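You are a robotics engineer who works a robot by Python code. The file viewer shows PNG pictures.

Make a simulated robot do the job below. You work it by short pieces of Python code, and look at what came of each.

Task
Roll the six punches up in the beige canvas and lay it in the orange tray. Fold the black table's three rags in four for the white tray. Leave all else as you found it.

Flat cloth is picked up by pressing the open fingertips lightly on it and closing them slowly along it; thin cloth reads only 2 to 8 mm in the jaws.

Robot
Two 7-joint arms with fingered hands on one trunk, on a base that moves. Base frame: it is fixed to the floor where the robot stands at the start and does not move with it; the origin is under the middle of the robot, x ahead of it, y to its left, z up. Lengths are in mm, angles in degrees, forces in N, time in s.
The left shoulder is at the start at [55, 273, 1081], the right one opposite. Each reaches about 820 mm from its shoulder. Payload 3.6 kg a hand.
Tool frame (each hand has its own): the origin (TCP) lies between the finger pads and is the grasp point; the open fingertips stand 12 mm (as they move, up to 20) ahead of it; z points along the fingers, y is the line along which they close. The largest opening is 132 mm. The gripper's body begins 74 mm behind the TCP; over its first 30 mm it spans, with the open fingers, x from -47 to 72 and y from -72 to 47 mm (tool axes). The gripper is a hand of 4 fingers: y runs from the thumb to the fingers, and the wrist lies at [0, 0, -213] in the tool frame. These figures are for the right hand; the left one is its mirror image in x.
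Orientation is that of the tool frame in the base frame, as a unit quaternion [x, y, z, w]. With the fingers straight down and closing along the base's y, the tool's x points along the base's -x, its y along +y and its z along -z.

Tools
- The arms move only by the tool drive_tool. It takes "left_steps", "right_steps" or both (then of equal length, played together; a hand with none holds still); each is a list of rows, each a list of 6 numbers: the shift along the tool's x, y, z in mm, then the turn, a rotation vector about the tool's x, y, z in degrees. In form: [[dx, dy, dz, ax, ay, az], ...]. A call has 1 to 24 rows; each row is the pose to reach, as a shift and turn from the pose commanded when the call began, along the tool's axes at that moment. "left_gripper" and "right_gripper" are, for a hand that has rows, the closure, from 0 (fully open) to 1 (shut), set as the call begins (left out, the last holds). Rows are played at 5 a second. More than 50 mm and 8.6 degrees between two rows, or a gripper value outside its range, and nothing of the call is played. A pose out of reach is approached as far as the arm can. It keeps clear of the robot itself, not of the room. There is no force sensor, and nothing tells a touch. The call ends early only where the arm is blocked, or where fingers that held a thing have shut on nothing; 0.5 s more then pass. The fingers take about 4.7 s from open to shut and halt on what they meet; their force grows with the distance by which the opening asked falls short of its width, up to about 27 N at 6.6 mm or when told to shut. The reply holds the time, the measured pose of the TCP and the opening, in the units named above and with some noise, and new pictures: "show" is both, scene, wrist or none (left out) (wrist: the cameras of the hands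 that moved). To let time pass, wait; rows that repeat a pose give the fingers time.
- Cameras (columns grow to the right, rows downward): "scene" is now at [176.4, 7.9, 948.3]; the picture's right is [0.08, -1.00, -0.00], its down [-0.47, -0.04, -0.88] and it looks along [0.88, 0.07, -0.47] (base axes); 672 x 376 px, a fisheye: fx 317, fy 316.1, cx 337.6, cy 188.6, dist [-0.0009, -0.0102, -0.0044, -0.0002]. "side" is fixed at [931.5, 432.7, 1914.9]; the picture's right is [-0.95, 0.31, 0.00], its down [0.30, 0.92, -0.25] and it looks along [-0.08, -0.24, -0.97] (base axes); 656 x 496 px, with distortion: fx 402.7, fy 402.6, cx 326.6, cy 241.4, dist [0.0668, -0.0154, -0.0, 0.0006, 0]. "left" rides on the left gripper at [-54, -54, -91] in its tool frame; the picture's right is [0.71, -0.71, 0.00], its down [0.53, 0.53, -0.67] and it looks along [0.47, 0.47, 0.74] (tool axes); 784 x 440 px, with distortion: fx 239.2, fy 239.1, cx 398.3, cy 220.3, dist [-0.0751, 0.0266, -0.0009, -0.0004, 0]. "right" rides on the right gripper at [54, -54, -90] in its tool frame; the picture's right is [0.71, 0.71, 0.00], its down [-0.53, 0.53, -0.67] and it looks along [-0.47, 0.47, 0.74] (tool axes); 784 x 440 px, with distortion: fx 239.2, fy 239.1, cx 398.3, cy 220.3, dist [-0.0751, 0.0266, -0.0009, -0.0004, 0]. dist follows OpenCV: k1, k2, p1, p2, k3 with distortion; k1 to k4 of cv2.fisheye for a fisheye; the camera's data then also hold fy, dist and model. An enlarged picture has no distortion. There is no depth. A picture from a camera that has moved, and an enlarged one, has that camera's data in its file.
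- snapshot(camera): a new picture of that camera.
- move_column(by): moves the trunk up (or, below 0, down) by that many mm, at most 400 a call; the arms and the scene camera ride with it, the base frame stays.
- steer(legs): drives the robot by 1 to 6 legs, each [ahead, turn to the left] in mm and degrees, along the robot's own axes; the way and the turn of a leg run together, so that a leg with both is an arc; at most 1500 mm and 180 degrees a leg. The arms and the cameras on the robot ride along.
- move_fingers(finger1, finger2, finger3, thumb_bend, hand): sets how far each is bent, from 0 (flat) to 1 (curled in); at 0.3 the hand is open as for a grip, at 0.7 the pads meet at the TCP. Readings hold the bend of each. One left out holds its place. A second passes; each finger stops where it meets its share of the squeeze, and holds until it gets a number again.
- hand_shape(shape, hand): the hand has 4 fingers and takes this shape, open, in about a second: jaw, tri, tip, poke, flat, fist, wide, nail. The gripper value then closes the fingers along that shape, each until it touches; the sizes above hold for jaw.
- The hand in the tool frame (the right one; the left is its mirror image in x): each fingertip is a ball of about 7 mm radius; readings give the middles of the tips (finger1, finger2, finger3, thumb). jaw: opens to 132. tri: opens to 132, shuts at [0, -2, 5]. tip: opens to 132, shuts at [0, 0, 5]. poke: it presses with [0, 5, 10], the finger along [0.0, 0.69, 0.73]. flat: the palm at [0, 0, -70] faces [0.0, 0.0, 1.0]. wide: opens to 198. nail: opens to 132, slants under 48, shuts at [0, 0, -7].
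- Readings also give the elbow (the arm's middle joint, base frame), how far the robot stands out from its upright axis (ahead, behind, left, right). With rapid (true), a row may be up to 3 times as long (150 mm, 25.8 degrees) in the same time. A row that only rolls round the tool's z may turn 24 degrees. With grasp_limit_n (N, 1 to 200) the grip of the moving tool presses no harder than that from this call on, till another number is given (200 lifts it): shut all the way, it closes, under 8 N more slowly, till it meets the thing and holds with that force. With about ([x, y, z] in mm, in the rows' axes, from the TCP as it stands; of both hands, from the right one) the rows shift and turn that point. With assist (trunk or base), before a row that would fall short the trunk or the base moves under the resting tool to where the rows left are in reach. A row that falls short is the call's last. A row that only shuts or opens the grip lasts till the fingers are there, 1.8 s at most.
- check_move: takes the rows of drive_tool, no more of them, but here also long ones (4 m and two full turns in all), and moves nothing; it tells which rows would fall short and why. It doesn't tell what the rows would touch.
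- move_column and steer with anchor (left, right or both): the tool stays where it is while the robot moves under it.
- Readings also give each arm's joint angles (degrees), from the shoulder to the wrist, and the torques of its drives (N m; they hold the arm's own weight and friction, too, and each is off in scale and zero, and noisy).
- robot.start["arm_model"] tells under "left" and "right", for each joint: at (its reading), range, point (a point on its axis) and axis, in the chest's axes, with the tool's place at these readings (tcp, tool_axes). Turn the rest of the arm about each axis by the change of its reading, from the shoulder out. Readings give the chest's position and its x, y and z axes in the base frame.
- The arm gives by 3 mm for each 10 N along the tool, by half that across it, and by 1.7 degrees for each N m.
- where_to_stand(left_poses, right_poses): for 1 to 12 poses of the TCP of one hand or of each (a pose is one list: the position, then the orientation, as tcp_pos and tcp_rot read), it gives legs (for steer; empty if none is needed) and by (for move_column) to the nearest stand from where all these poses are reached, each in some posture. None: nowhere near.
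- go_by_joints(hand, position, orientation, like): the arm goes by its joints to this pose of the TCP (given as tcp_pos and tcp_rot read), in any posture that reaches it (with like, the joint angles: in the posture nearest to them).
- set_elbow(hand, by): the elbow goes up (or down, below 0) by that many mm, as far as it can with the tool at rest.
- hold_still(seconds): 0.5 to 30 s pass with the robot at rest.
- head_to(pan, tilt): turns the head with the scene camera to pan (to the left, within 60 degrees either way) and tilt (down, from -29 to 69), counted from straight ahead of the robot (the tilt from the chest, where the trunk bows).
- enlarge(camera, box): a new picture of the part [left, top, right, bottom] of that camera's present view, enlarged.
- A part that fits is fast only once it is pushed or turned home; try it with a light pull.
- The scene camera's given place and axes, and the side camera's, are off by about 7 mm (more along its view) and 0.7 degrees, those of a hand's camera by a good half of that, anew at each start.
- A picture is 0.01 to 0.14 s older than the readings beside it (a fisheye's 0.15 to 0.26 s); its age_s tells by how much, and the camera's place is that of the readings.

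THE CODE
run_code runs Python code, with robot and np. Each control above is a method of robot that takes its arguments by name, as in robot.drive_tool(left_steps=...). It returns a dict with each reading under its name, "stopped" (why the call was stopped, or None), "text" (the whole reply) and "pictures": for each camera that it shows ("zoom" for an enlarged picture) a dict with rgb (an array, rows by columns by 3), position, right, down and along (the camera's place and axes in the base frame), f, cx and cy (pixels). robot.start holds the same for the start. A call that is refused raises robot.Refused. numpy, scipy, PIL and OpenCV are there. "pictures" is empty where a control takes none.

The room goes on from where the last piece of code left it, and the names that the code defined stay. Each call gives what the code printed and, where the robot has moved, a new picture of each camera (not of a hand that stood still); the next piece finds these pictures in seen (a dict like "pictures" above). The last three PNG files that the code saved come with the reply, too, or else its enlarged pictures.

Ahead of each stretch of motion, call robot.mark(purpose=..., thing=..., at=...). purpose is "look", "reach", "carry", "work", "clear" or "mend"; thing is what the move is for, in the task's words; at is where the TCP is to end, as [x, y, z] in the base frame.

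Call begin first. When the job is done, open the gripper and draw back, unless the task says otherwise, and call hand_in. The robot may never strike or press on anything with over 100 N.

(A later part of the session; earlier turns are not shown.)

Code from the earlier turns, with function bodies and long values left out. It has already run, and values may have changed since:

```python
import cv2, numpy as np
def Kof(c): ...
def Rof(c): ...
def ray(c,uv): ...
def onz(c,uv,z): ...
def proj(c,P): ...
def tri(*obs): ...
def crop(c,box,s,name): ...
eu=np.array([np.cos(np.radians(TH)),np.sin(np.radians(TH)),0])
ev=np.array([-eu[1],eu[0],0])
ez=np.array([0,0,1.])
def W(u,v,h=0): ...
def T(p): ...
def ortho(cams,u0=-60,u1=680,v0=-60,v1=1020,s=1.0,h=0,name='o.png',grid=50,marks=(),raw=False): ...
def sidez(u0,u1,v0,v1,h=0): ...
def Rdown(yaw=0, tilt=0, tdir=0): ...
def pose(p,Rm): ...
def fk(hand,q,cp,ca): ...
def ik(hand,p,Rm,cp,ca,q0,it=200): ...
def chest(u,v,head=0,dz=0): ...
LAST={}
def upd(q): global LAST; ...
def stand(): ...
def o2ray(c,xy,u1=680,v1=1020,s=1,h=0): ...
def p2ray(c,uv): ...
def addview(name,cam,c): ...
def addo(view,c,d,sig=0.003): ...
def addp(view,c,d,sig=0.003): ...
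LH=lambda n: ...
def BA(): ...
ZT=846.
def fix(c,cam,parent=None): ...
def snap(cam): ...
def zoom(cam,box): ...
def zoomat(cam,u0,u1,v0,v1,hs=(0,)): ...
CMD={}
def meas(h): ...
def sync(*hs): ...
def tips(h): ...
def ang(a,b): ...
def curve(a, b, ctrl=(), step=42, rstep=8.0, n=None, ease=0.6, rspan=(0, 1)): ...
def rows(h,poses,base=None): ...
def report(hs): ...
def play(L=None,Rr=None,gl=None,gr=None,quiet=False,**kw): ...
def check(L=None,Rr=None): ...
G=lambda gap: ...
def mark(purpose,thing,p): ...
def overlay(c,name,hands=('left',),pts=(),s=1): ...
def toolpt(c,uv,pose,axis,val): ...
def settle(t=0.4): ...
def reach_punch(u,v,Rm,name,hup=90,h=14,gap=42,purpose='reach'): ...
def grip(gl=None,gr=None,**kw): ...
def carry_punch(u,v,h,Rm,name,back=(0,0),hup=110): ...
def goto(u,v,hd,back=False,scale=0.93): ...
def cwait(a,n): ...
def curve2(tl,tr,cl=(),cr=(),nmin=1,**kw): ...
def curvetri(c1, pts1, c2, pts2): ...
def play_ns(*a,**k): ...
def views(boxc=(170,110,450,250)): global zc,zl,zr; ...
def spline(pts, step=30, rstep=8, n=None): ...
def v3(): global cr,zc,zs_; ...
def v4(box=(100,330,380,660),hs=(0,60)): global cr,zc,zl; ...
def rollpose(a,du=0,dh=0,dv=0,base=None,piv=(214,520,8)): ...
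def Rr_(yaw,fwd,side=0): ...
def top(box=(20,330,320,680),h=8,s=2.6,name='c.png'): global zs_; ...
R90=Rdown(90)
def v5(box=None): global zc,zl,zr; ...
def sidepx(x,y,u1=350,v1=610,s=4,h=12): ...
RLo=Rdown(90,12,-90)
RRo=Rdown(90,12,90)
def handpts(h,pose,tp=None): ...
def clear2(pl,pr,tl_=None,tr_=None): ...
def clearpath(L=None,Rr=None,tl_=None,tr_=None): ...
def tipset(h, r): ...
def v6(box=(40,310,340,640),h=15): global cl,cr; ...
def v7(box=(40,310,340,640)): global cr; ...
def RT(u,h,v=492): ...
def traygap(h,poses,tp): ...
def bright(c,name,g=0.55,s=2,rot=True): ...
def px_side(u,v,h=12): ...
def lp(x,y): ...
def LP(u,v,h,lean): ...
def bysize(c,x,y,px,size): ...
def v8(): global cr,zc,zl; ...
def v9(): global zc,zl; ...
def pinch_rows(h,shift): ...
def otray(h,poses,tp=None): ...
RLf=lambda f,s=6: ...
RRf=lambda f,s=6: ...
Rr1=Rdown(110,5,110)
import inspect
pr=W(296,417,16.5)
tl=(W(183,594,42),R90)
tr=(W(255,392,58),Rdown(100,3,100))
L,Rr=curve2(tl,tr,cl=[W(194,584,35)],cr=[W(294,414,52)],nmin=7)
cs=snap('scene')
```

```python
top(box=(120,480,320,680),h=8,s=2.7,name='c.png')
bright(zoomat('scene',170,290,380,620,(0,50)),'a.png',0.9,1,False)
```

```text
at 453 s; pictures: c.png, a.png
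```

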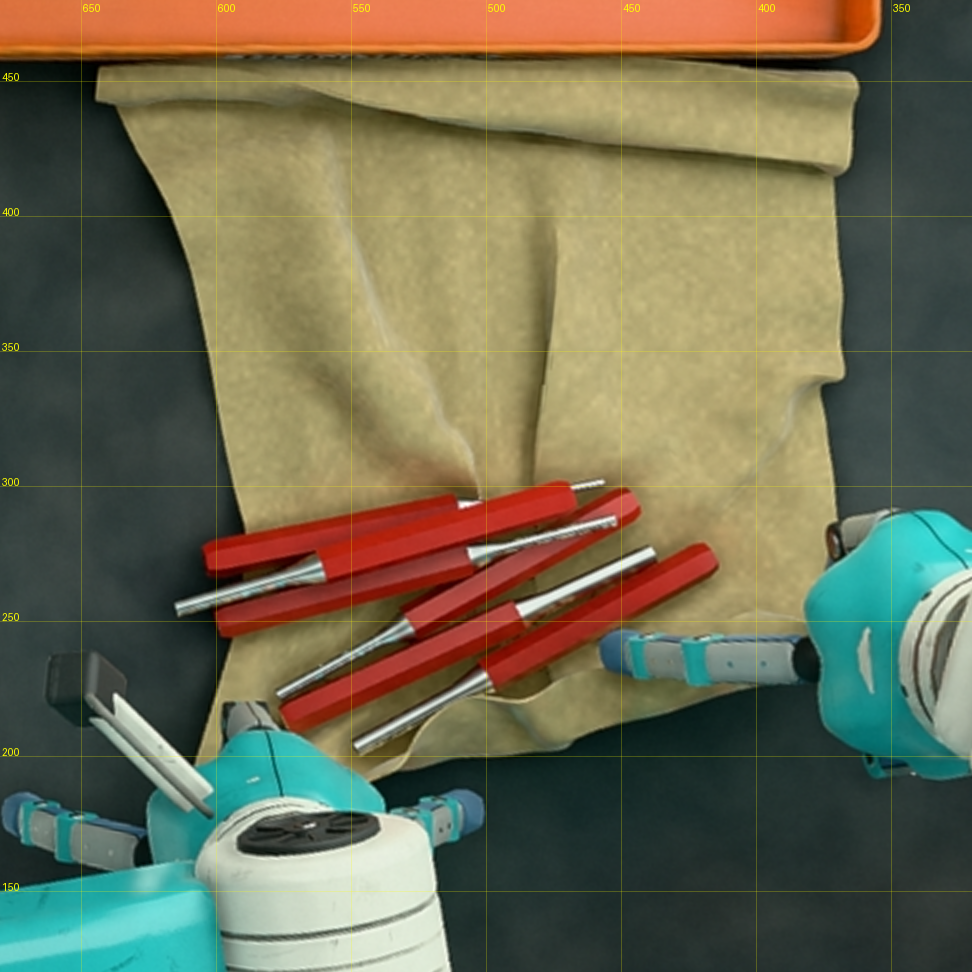

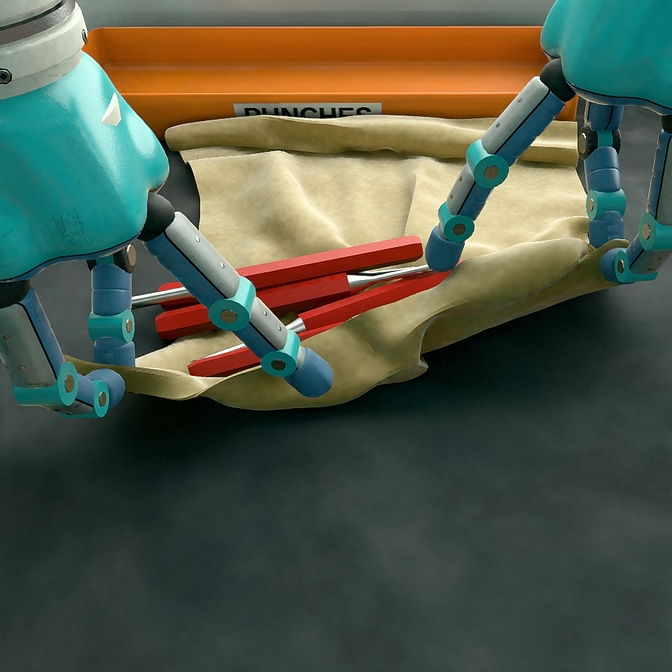

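```python
print(np.round(T(ZT*ez+W(0,0,0)-ZT*ez),1))
for nm,Rx in (('RLo',RLo),('RRo',RRo)):
    z=Rx.apply([0,0,1]); print(nm,round(z@eu,3),round(z@ev,3))
tl=(W(85,615,42),R90); tr=(W(85,383,42),R90)
L,Rr=curve2(tl,tr,cl=[W(165,603,42)],cr=[W(190,386,50)],nmin=10,step=22)
print(len(L),clearpath(L,Rr)); check(L,Rr)
print([ (np.round(T(a[0])).tolist(),np.round(T(b[0])).tolist(), round(np.linalg.norm(a[0]-b[0]))) for a,b in zip(L,Rr)])
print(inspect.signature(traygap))
print(traygap('left',L,tipset('left',[75,7,82,7])))
```

```text
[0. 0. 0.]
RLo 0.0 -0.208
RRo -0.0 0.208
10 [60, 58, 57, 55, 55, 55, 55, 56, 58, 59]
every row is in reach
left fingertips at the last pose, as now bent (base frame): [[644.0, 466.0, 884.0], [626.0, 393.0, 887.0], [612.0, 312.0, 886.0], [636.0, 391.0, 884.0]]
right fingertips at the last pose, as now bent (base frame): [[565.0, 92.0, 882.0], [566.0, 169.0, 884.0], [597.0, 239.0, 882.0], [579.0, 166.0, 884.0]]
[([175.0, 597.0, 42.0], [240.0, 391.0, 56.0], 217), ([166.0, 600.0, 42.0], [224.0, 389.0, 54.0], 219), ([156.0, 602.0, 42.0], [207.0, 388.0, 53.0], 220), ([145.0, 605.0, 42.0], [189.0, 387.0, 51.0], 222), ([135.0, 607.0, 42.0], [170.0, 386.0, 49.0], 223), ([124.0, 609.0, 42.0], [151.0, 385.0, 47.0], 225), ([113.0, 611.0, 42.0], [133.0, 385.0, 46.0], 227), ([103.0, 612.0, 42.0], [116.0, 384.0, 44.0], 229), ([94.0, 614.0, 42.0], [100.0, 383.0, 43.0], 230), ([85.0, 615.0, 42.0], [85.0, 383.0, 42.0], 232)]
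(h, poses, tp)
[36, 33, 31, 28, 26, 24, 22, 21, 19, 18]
at 453 s; pictures: scene, side
```

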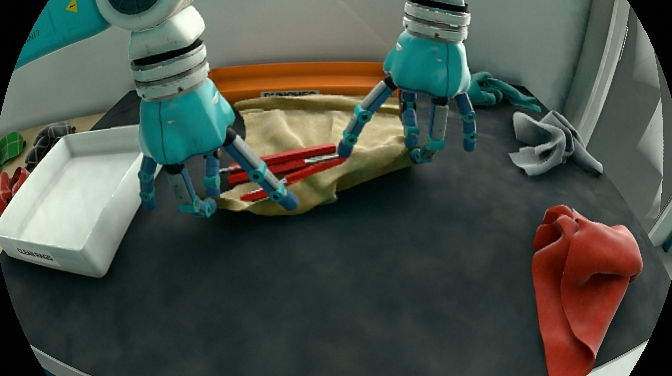

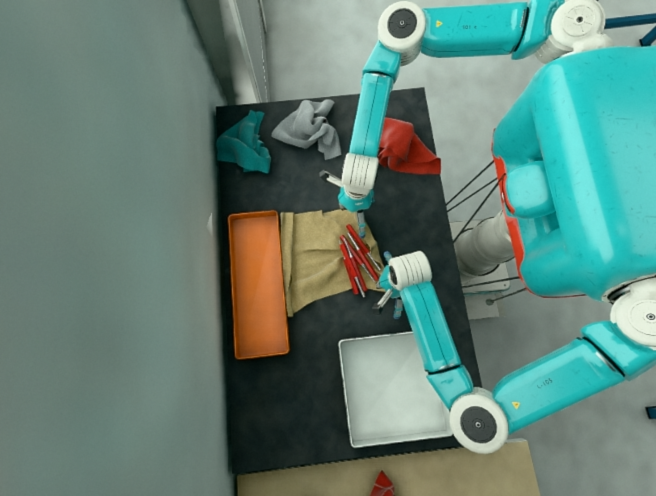

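```python
mark('work','beige canvas (pull the near end out)',tl[0])
play_ns(L,Rr)
report(['left','right'])
top(box=(40,440,300,700),h=8,s=2.4,name='c.png')
cs=snap('scene'); bright(cs,'s.png',0.7,2,False)
```

```text
left tcp [ 85.2 614.5  41.7] err [ 0.2 -0.5 -0.3] rot err 0.3 gap 8.4 tip h [36.9 40.3 40.5 37. ] q [  55.   45.  -74.  132. -117.   92.   96.]
right tcp [ 85.  384.1  39.8] err [ 0.   1.1 -2.2] rot err 0.5 gap 12.0 tip h [35.5 38.  36.1 37.4] q [  78.   32.  -92.  123. -109.   76.  108.]
left tcp [ 85.2 614.5  41.7] err [ 0.2 -0.5 -0.3] rot err 0.3 gap 8.4 tip h [36.9 40.3 40.5 37. ] q [  55.   45.  -74.  132. -117.   92.   96.]
right tcp [ 85.  384.1  39.8] err [ 0.   1.1 -2.2] rot err 0.5 gap 12.0 tip h [35.5 38.  36.1 37.4] q [  78.   32.  -92.  123. -109.   76.  108.]
at 456 s; pictures: scene, right, left, side, c.png, s.png
```

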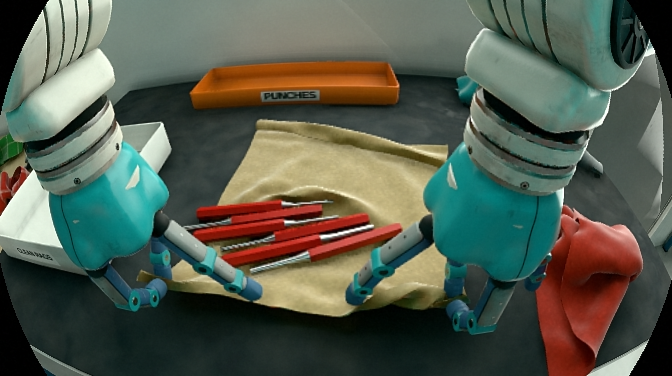

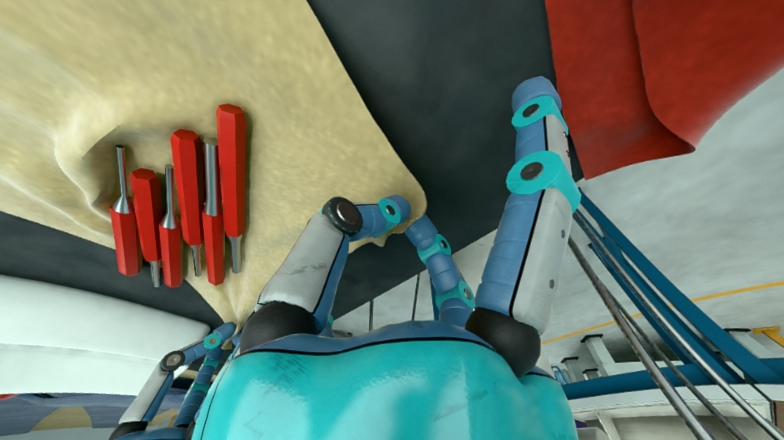

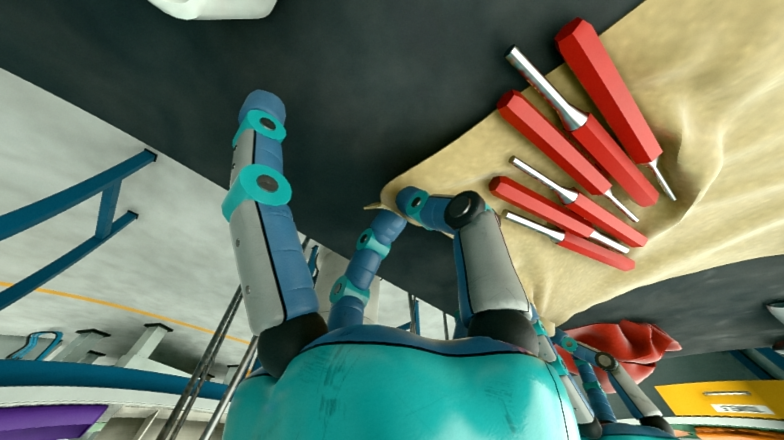

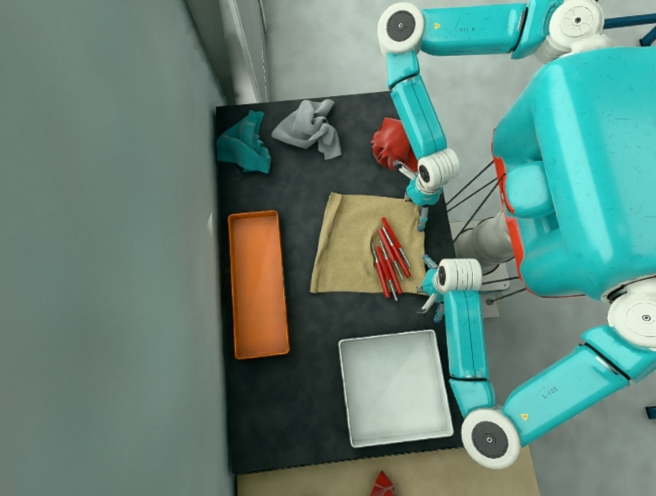

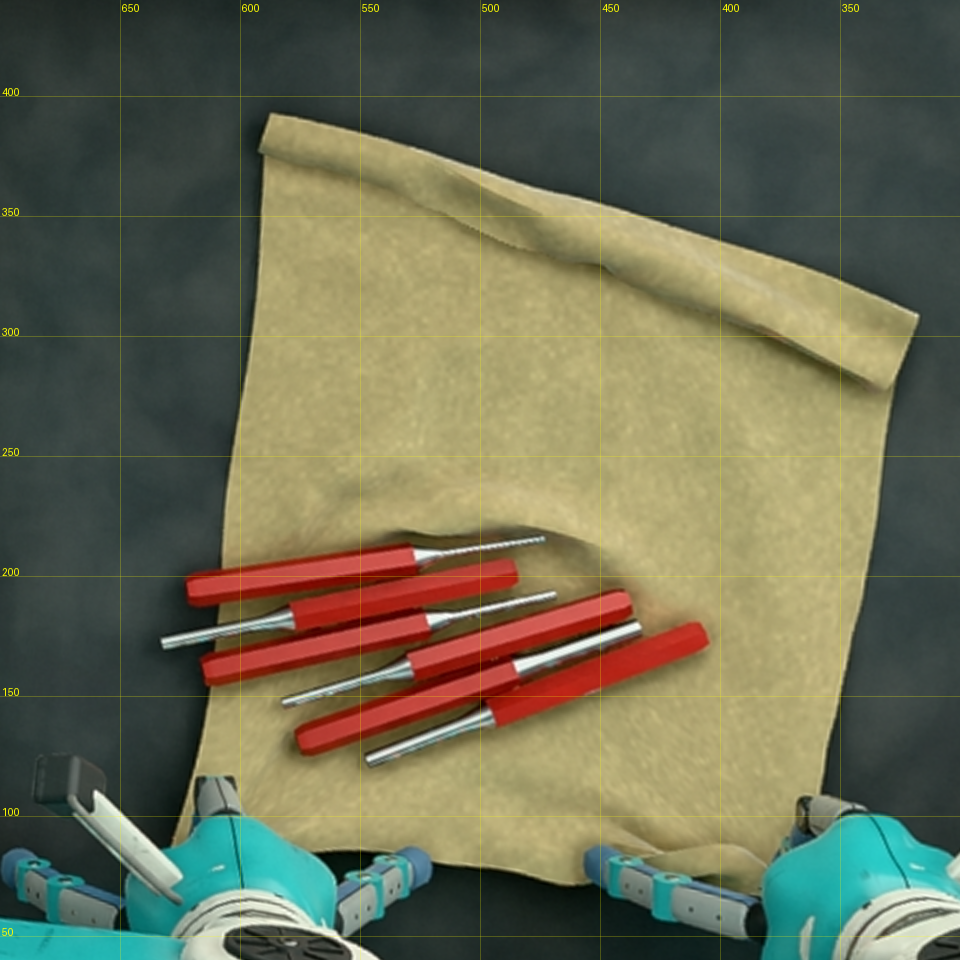

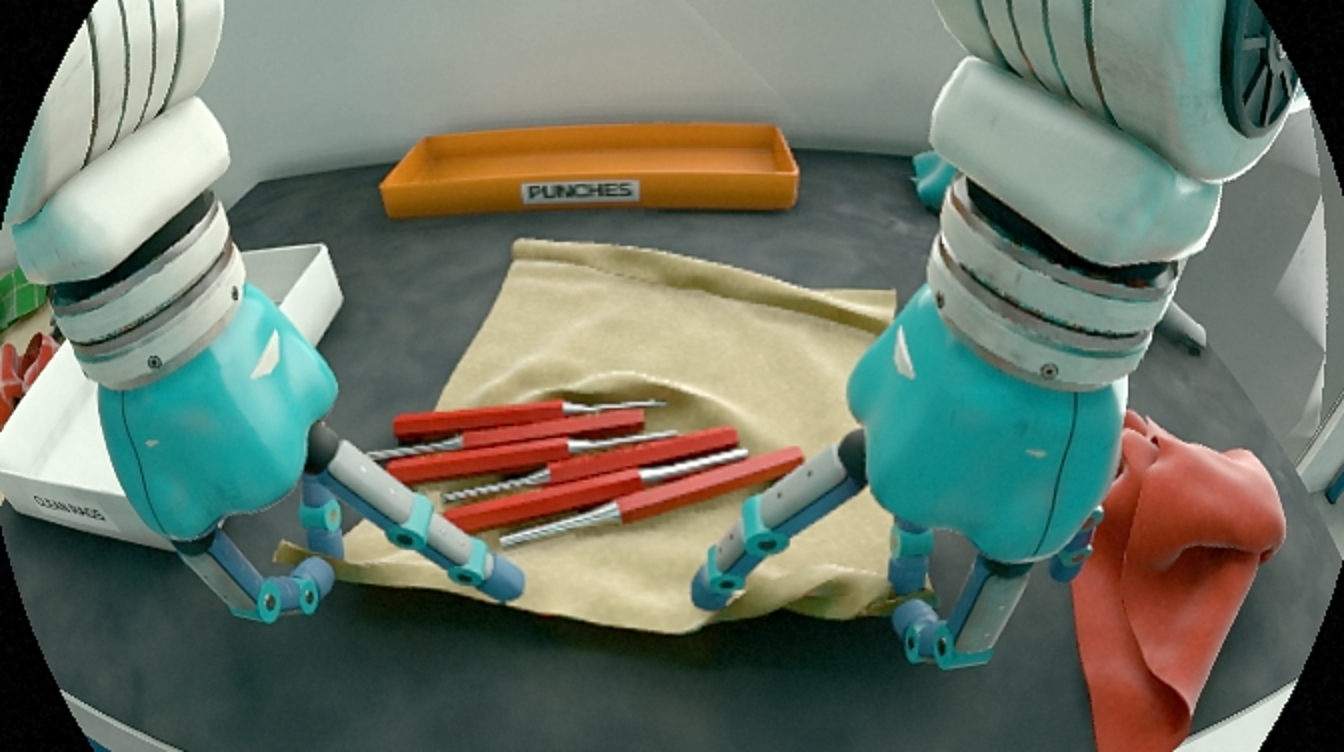

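```python
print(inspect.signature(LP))
p,Rx=LP(180,645,11,29)
print(np.round(T(p),1)); 
for nm,a in (('x',[1,0,0]),('y',[0,1,0]),('z',[0,0,1])):
    d=Rx.apply(a); print(nm,np.round([d@eu,d@ev,d@ez],2))
for nm,t in (('f1 shut',[-7,0,4]),('thumb shut',[0,-7,4]),('f2 flat',[0,98,-11]),('f3 flat',[98,0,-11]),('cam',[-54,-54,-91]),('wrist',[0,0,-213])):
    print(nm,np.round(T(p+Rx.apply(t))))
cl=snap('left'); cr=snap('right')
ortho([cl],100,260,440,660,4.5,11,'a.png',10)
top(box=(100,260,390,650),h=7,s=3.8,name='c.png')
```

```text
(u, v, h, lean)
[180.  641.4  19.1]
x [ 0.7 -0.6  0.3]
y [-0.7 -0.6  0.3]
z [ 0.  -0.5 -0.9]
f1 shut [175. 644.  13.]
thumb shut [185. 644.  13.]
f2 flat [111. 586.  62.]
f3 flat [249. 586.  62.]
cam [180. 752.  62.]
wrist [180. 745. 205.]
at 456 s; pictures: a.png, c.png
```

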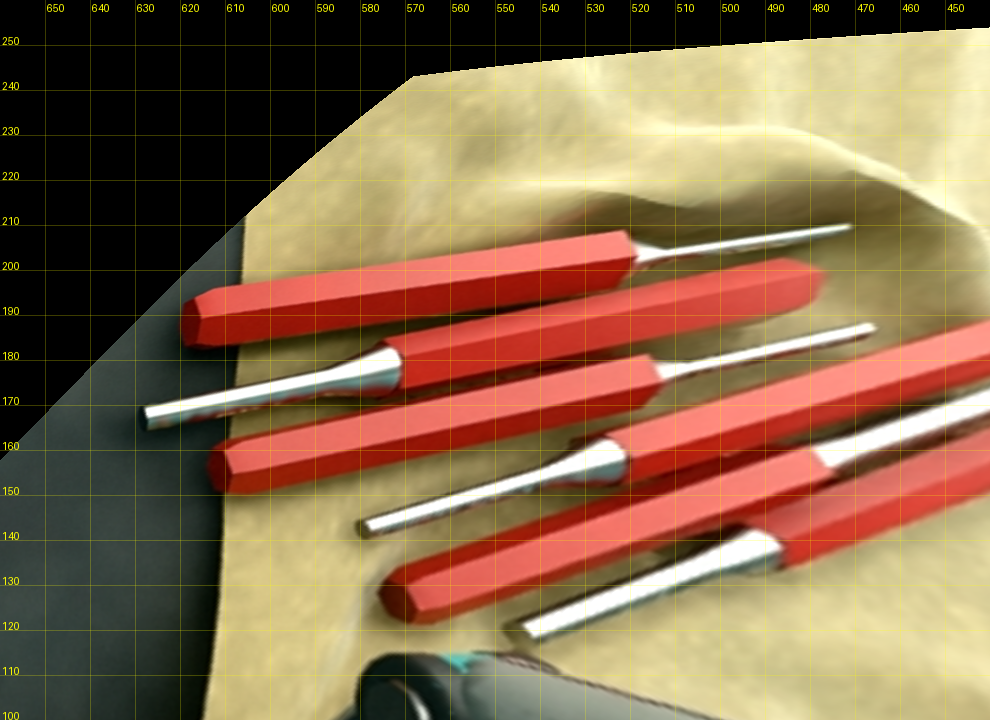

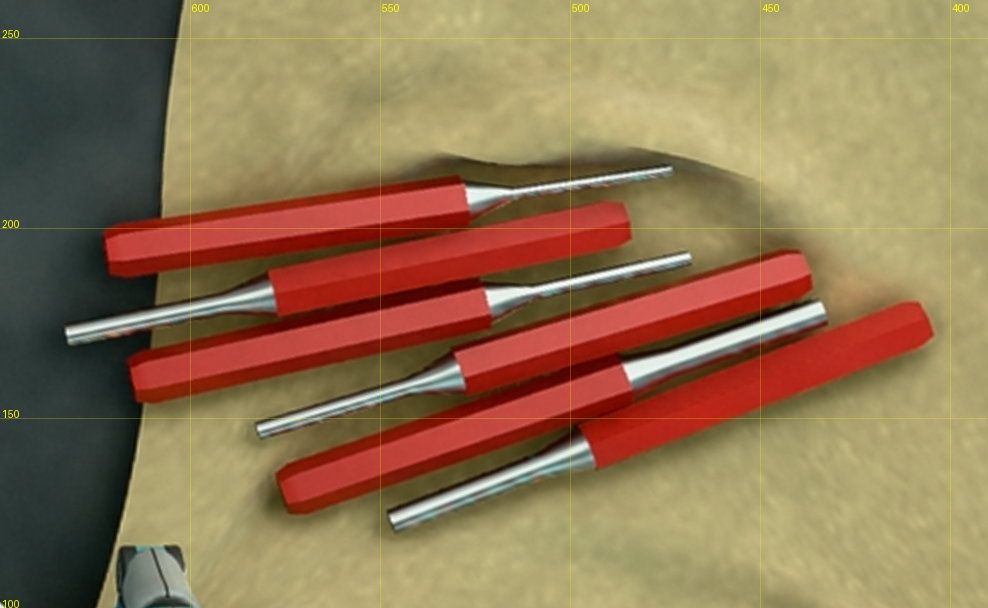

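```python
bright(zoomat('side',260,400,300,470,(0,20)),'a.png',0.9,1,False)
bright(zoomat('scene',260,400,310,600,(0,30)),'b.png',0.9,1,False)
bright(zoomat('side',310,410,450,610,(0,20)),'c.png',0.9,1,False)
```

```text
at 456 s; pictures: a.png, b.png, c.png
```

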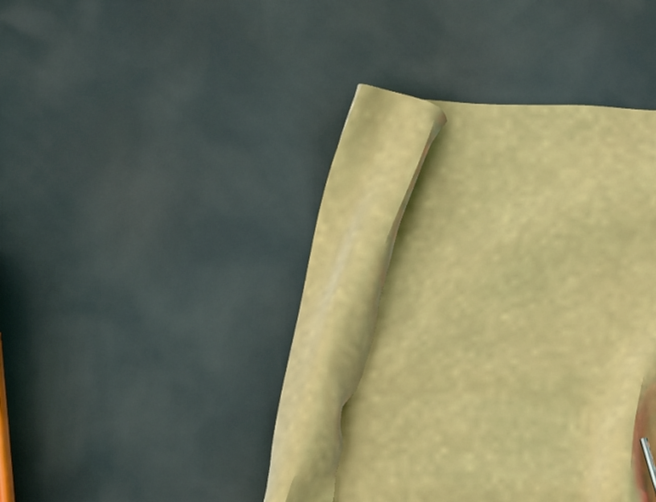

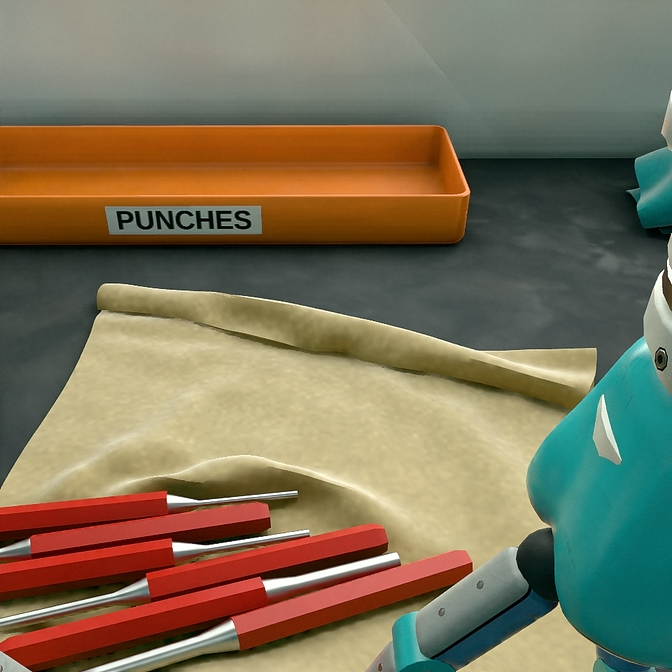

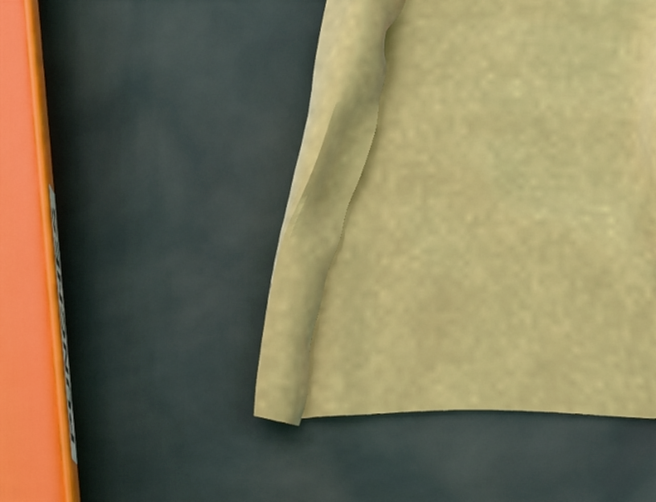

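```python
tl=(W(56,616,24),R90)
L=curve(CMD['left'],tl,ctrl=[W(65,616,38)],n=5)
check(L,None)
print(clearpath(L,[CMD['right']]*len(L)))
mark('work','beige canvas (square the sheet)',tl[0])
play_ns(L,None)
report(['left','right'])
top(box=(20,420,300,700),h=8,s=2.4,name='c.png')
cs=snap('scene'); bright(cs,'s.png',0.7,2,False)
```

```text
every row is in reach
left fingertips at the last pose, as now bent (base frame): [[616.0, 473.0, 866.0], [597.0, 400.0, 869.0], [584.0, 319.0, 869.0], [608.0, 398.0, 866.0]]
[59, 61, 62, 65, 67]
left tcp [ 57.2 615.5  24.2] err [ 1.2 -0.5  0.2] rot err 0.4 gap 8.4 tip h [19.3 22.8 24.2 19.5] q [  52.   44.  -77.  135. -122.   92.   99.]
left tcp [ 57.2 615.5  24.2] err [ 1.2 -0.5  0.2] rot err 0.4 gap 8.4 tip h [19.3 22.8 24.2 19.5] q [  52.   44.  -77.  135. -122.   92.   99.]
right tcp [ 85.3 383.6  39.7] err [ 0.3  0.6 -2.3] rot err 0.3 gap 12.0 tip h [35.5 37.9 35.9 37.3] q [  78.   32.  -92.  123. -109.   76.  108.]
at 457 s; pictures: scene, left, side, c.png, s.png
```

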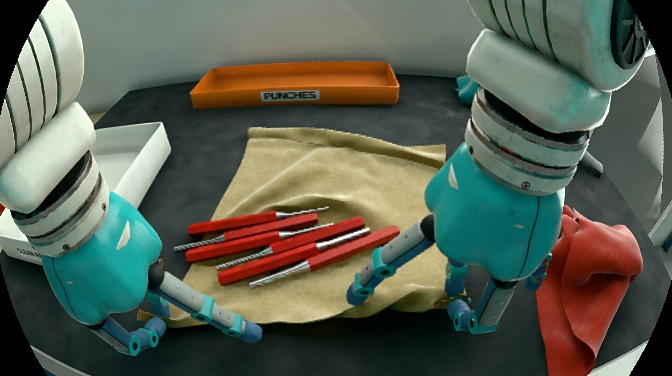

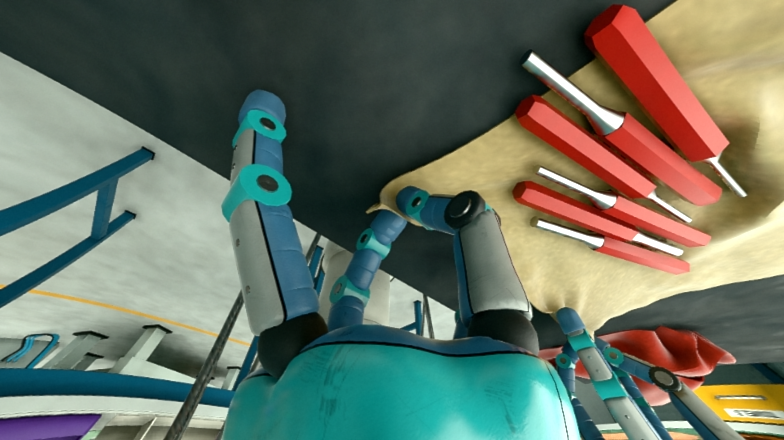

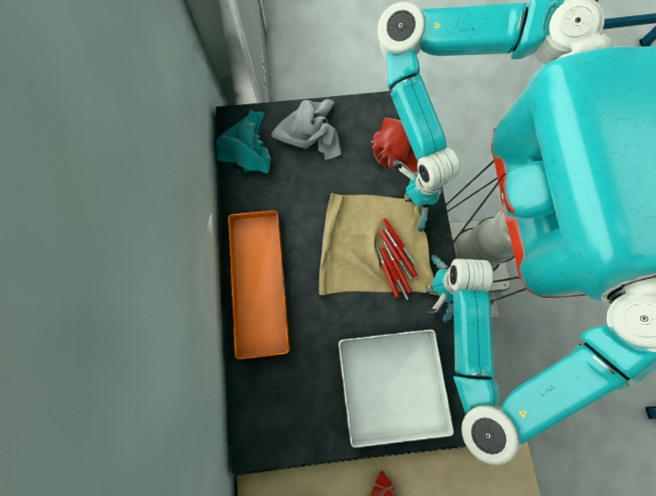

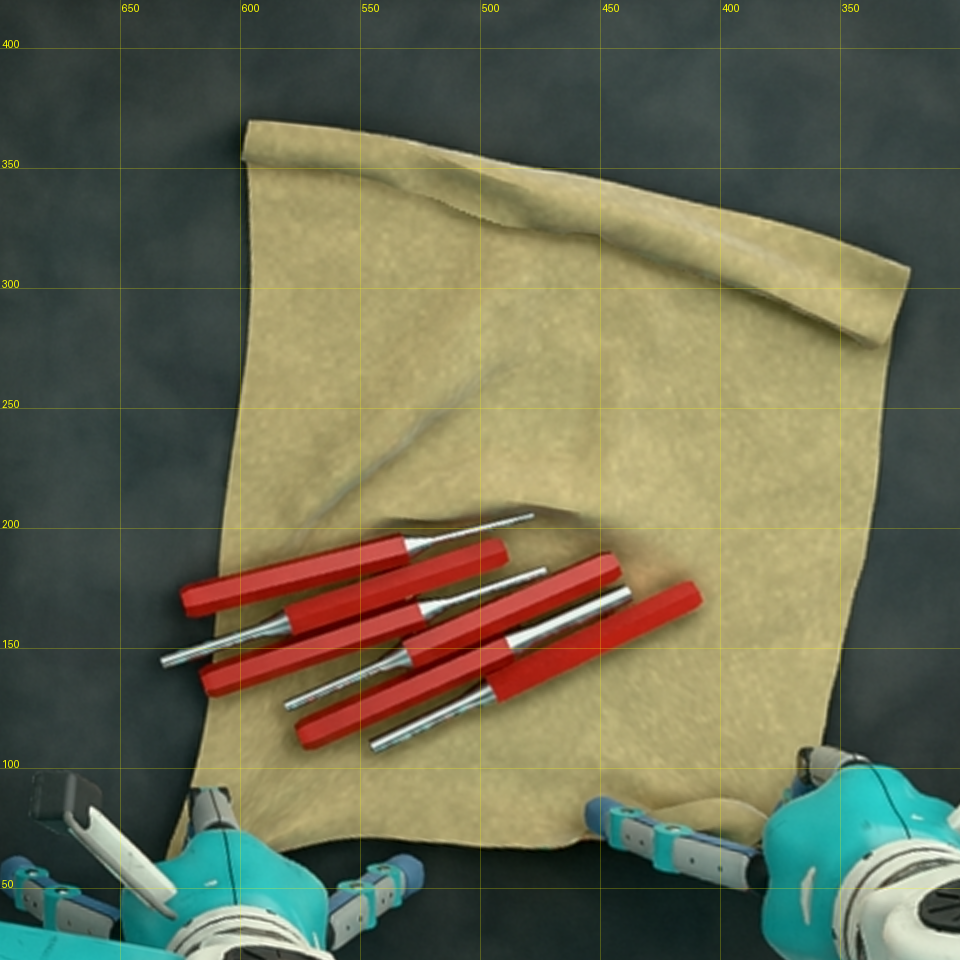

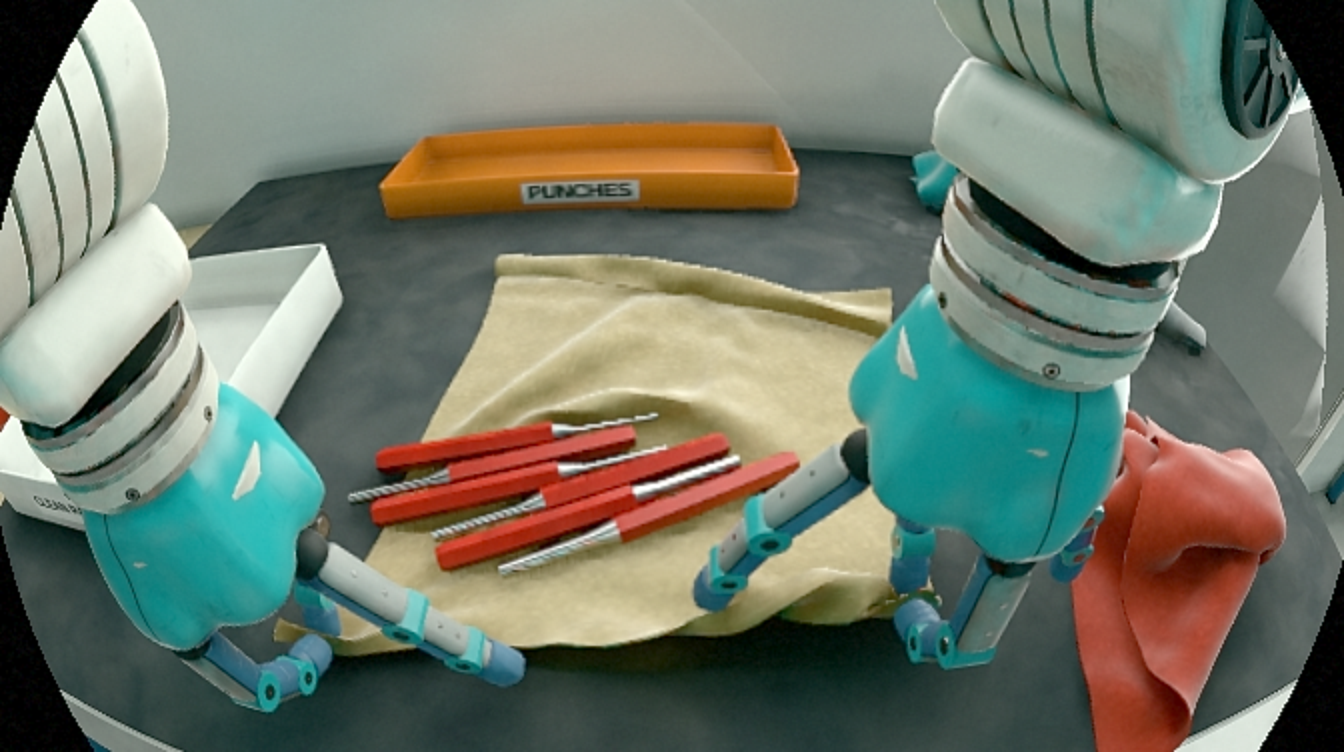

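```python
p0=CMD['left'][0]
mark('clear','beige canvas',W(60,620,60))
play([(p0,R90)]*3+[(p0+12*ez,R90),(p0+30*ez+3*eu+4*ev,R90)],None,G(24),None)
q=robot.move_fingers(finger1=0.64,finger2=0.68,finger3=0.0,thumb_bend=0.68,hand='left'); upd(q)
tl=(W(148,652,45),R90)
mark('reach','punches (overhanging ends)',tl[0])
L=curve(CMD['left'],tl,ctrl=[W(100,625,70)],n=12)
play(L,None)
report(['left'])
print(LAST['left_bend'],LAST['left_fingertips'])
cl=snap('left'); overlay(cl,'l.png',hands=('left',),s=2)
cs=snap('scene'); bright(cs,'s.png',0.7,2,False)
```

```text
left tcp [ 58.6 620.3  54. ] err [-0.4  0.3  0. ] rot err 0.3 gap 25.2 tip h [63.1 49.  64.5 48.9] q [  55.   46.  -73.  138. -117.   94.  100.]
left tcp [148.2 652.8  45.3] err [0.2 0.8 0.3] rot err 0.2 gap 4.8 tip h [39.3 40.7 56.9 40.5] q [  56.   52.  -70.  123. -111.   87.   81.]
left tcp [148.2 652.8  45.3] err [0.2 0.8 0.3] rot err 0.2 gap 4.8 tip h [39.3 40.7 56.9 40.5] q [  56.   52.  -70.  123. -111.   87.   81.]
[0.64, 0.68, 0.02, 0.68] [[-16.5, 0.3, 6.0], [0.4, 10.0, 4.6], [98.1, 0.0, -11.5], [0.5, -10.3, 4.8]]
at 464 s; pictures: scene, left, side, l.png, s.png
```

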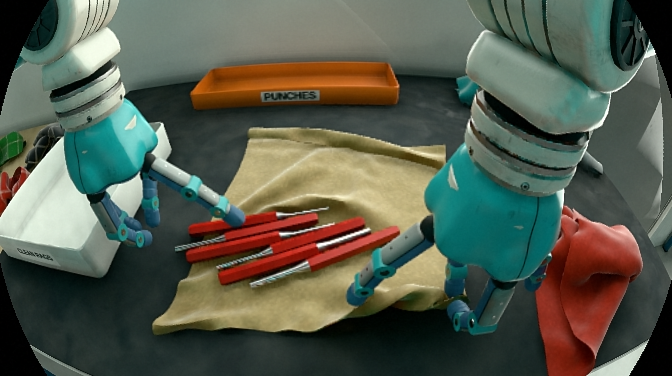

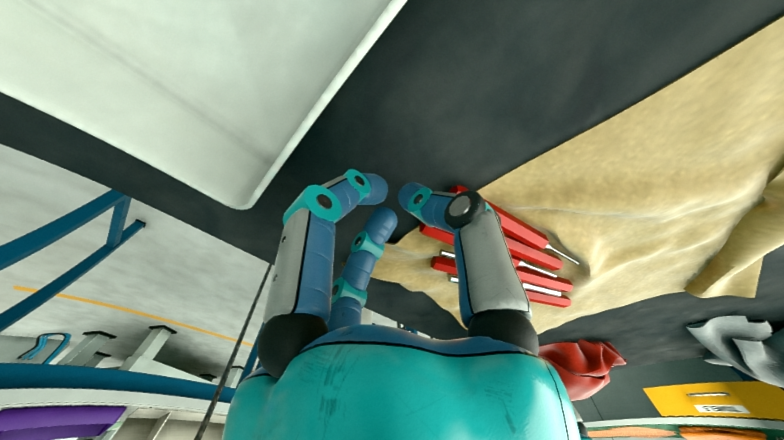

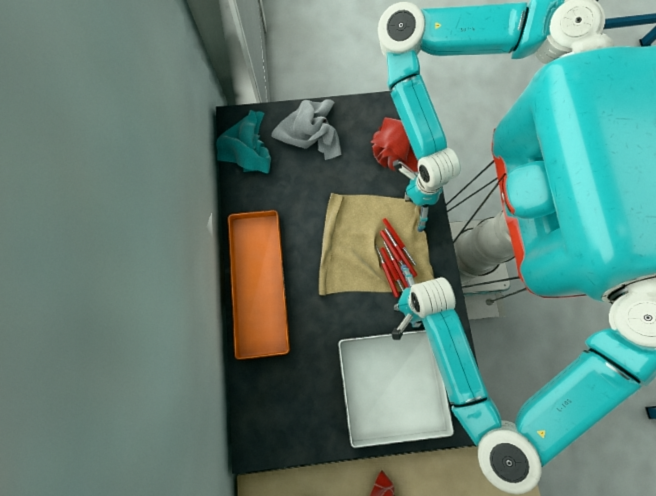

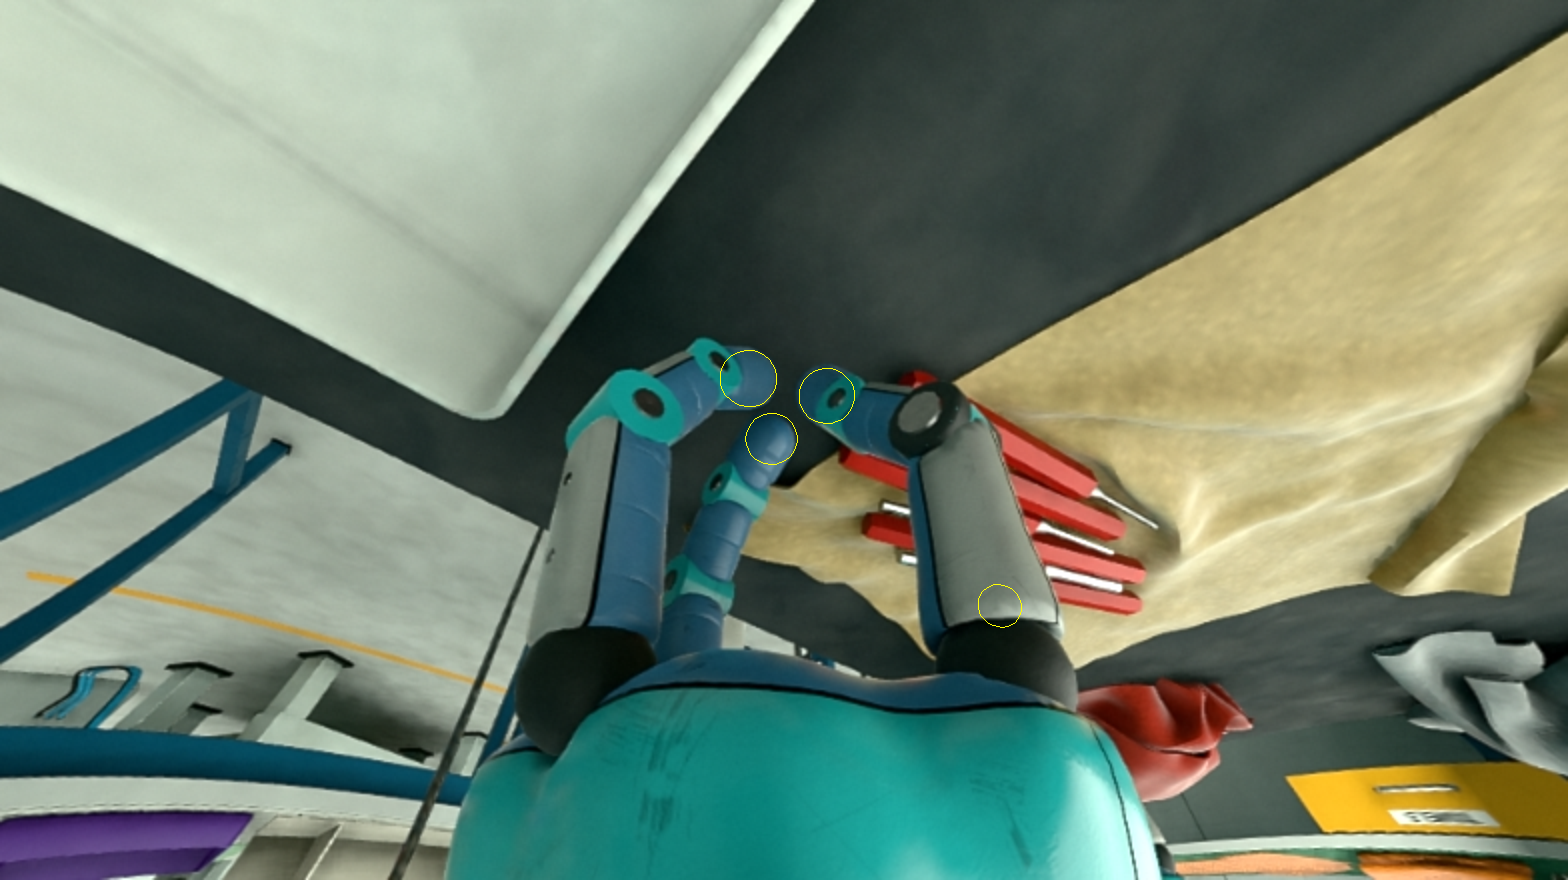

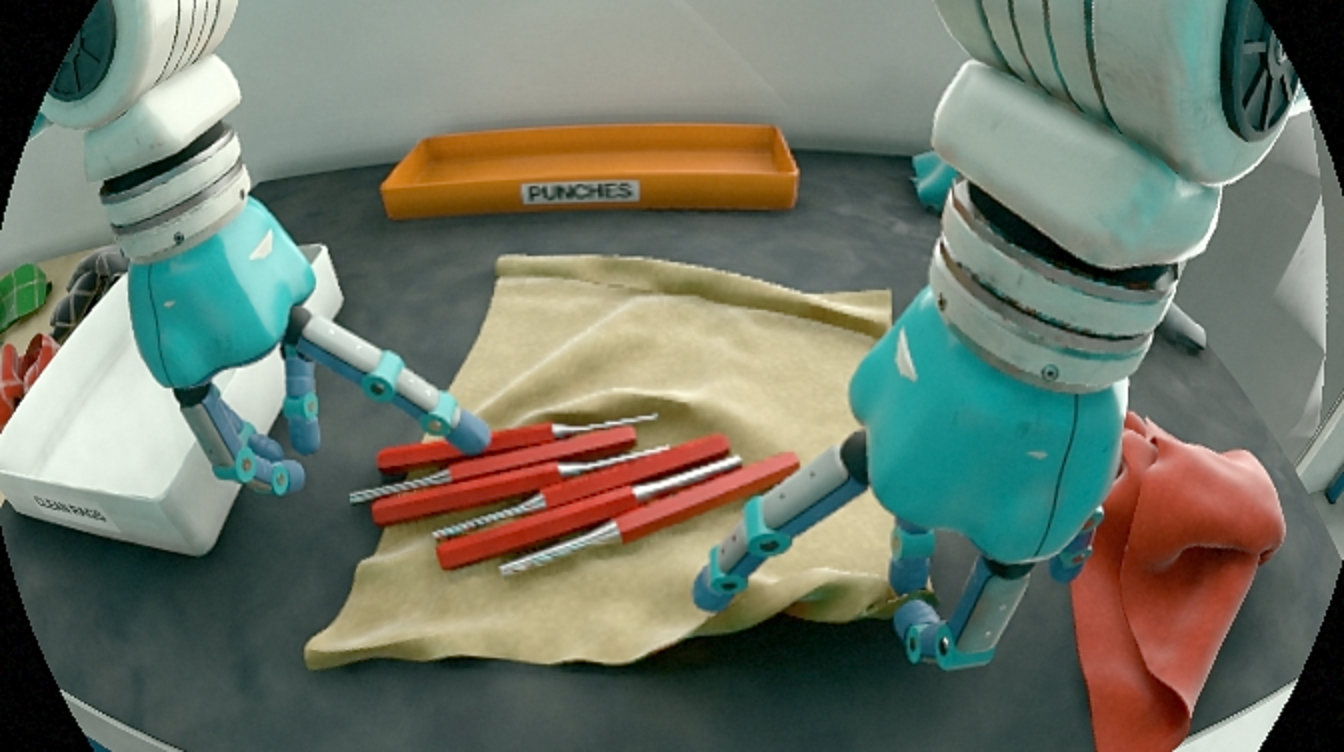

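```python
a=W(147,645,19.5); b=W(166,603,19.5)
mark('work','punches (push onto the canvas)',b)
L=[(W(147.5,649,32),R90),(W(147,646,22),R90),(a,R90)]+[(a+(b-a)*k/7,R90) for k in range(1,8)]
play(L,None)
report(['left'])
print(LAST['left_fingertips'])
bright(zoomat('scene',110,230,400,650,(0,30)),'a.png',0.9,1,False)
top(box=(40,300,340,680),h=8,s=2.8,name='c.png')
```

```text
left tcp [165.7 603.9  19.6] err [-0.3  0.9  0.1] rot err 0.2 gap 4.8 tip h [13.6 14.2 31.2 14.8] q [  57.   42.  -72.  113. -114.   87.   82.]
left tcp [165.7 603.9  19.6] err [-0.3  0.9  0.1] rot err 0.2 gap 4.8 tip h [13.6 14.2 31.2 14.8] q [  57.   42.  -72.  113. -114.   87.   82.]
[[-16.5, 0.3, 6.0], [0.1, 9.1, 5.4], [98.1, 0.0, -11.5], [0.5, -10.3, 4.8]]
at 466 s; pictures: scene, left, side, a.png, c.png
```

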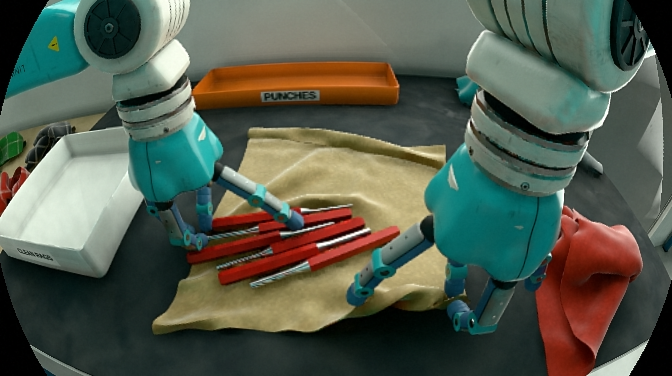

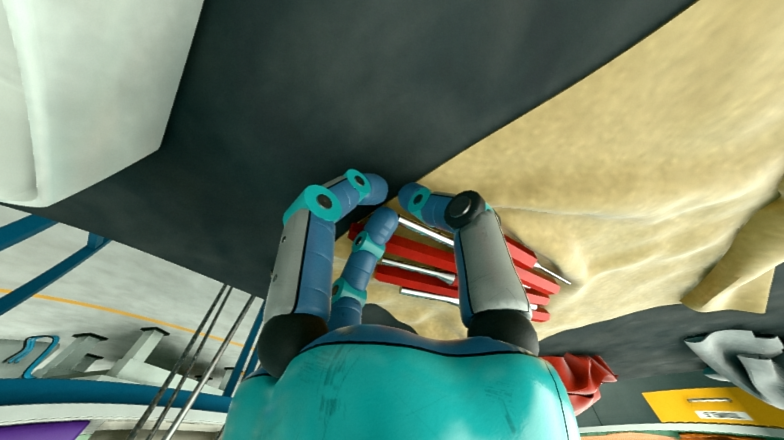

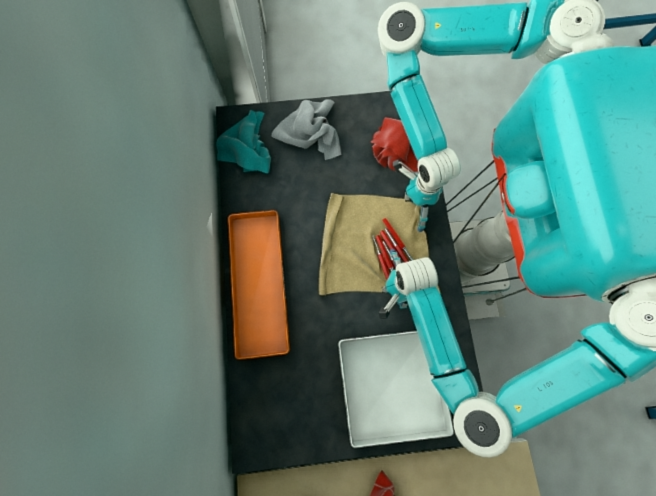

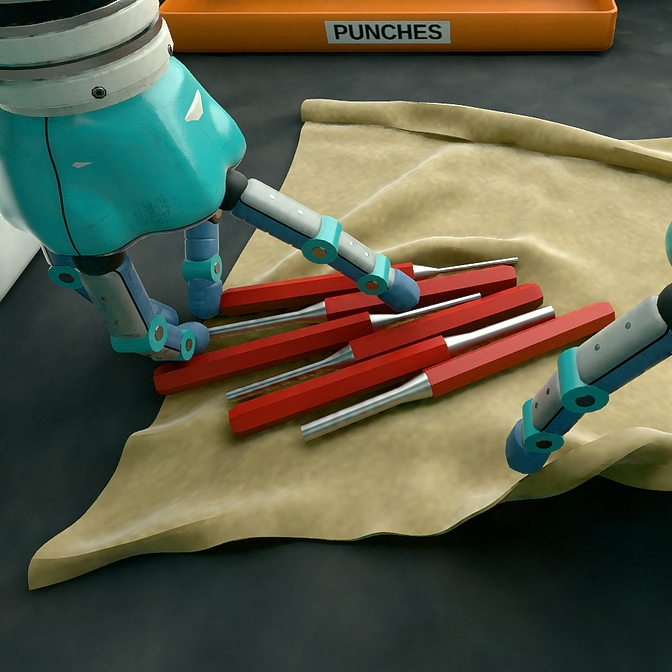

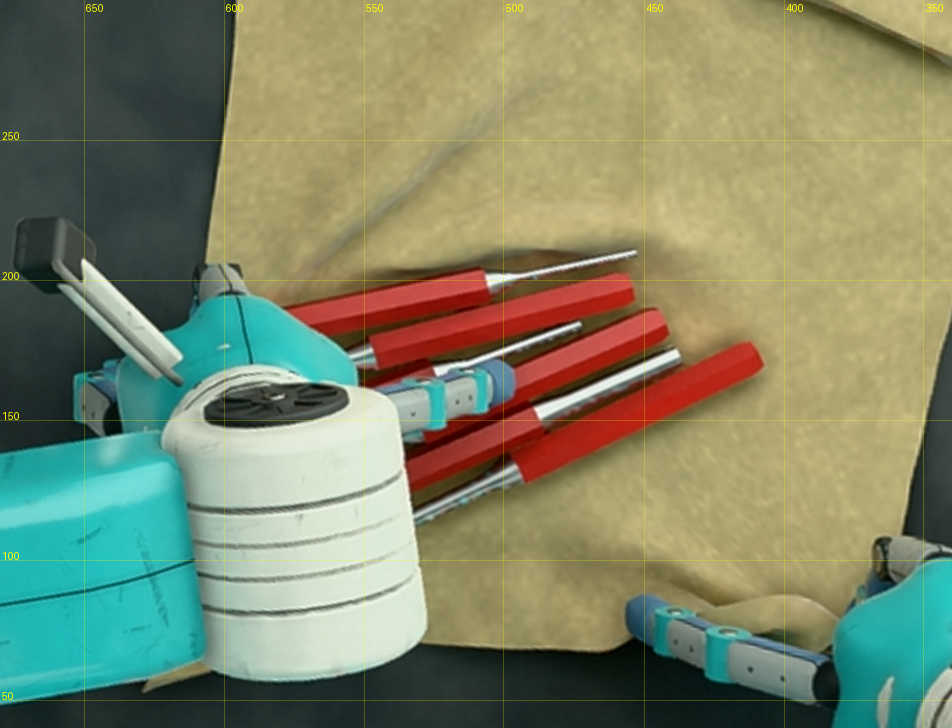

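```python
c=W(184,560,19.5)
mark('work','punches (push onto the canvas)',c)
L=[(b+(c-b)*k/7,R90) for k in range(1,8)]
d=W(120,636,30)
L+=curve((c,R90),(d,R90),ctrl=[W(180,575,52),W(135,625,55)],n=7)
play(L,None)
report(['left'])
cl=snap('left')
bright(zoomat('scene',100,230,380,650,(0,30)),'a.png',0.9,1,False)
top(box=(40,300,340,680),h=8,s=2.8,name='c.png')
ortho([cl],70,230,480,680,4.5,11,'b.png',10)
```

```text
left tcp [119.8 636.7  29.2] err [-0.2  0.7 -0.8] rot err 0.2 gap 4.8 tip h [23.2 22.8 40.8 24.4] q [  54.   49.  -72.  126. -116.   88.   87.]
left tcp [119.8 636.7  29.2] err [-0.2  0.7 -0.8] rot err 0.2 gap 4.8 tip h [23.2 22.8 40.8 24.4] q [  54.   49.  -72.  126. -116.   88.   87.]
at 469 s; pictures: scene, left, side, a.png, c.png, b.png
```

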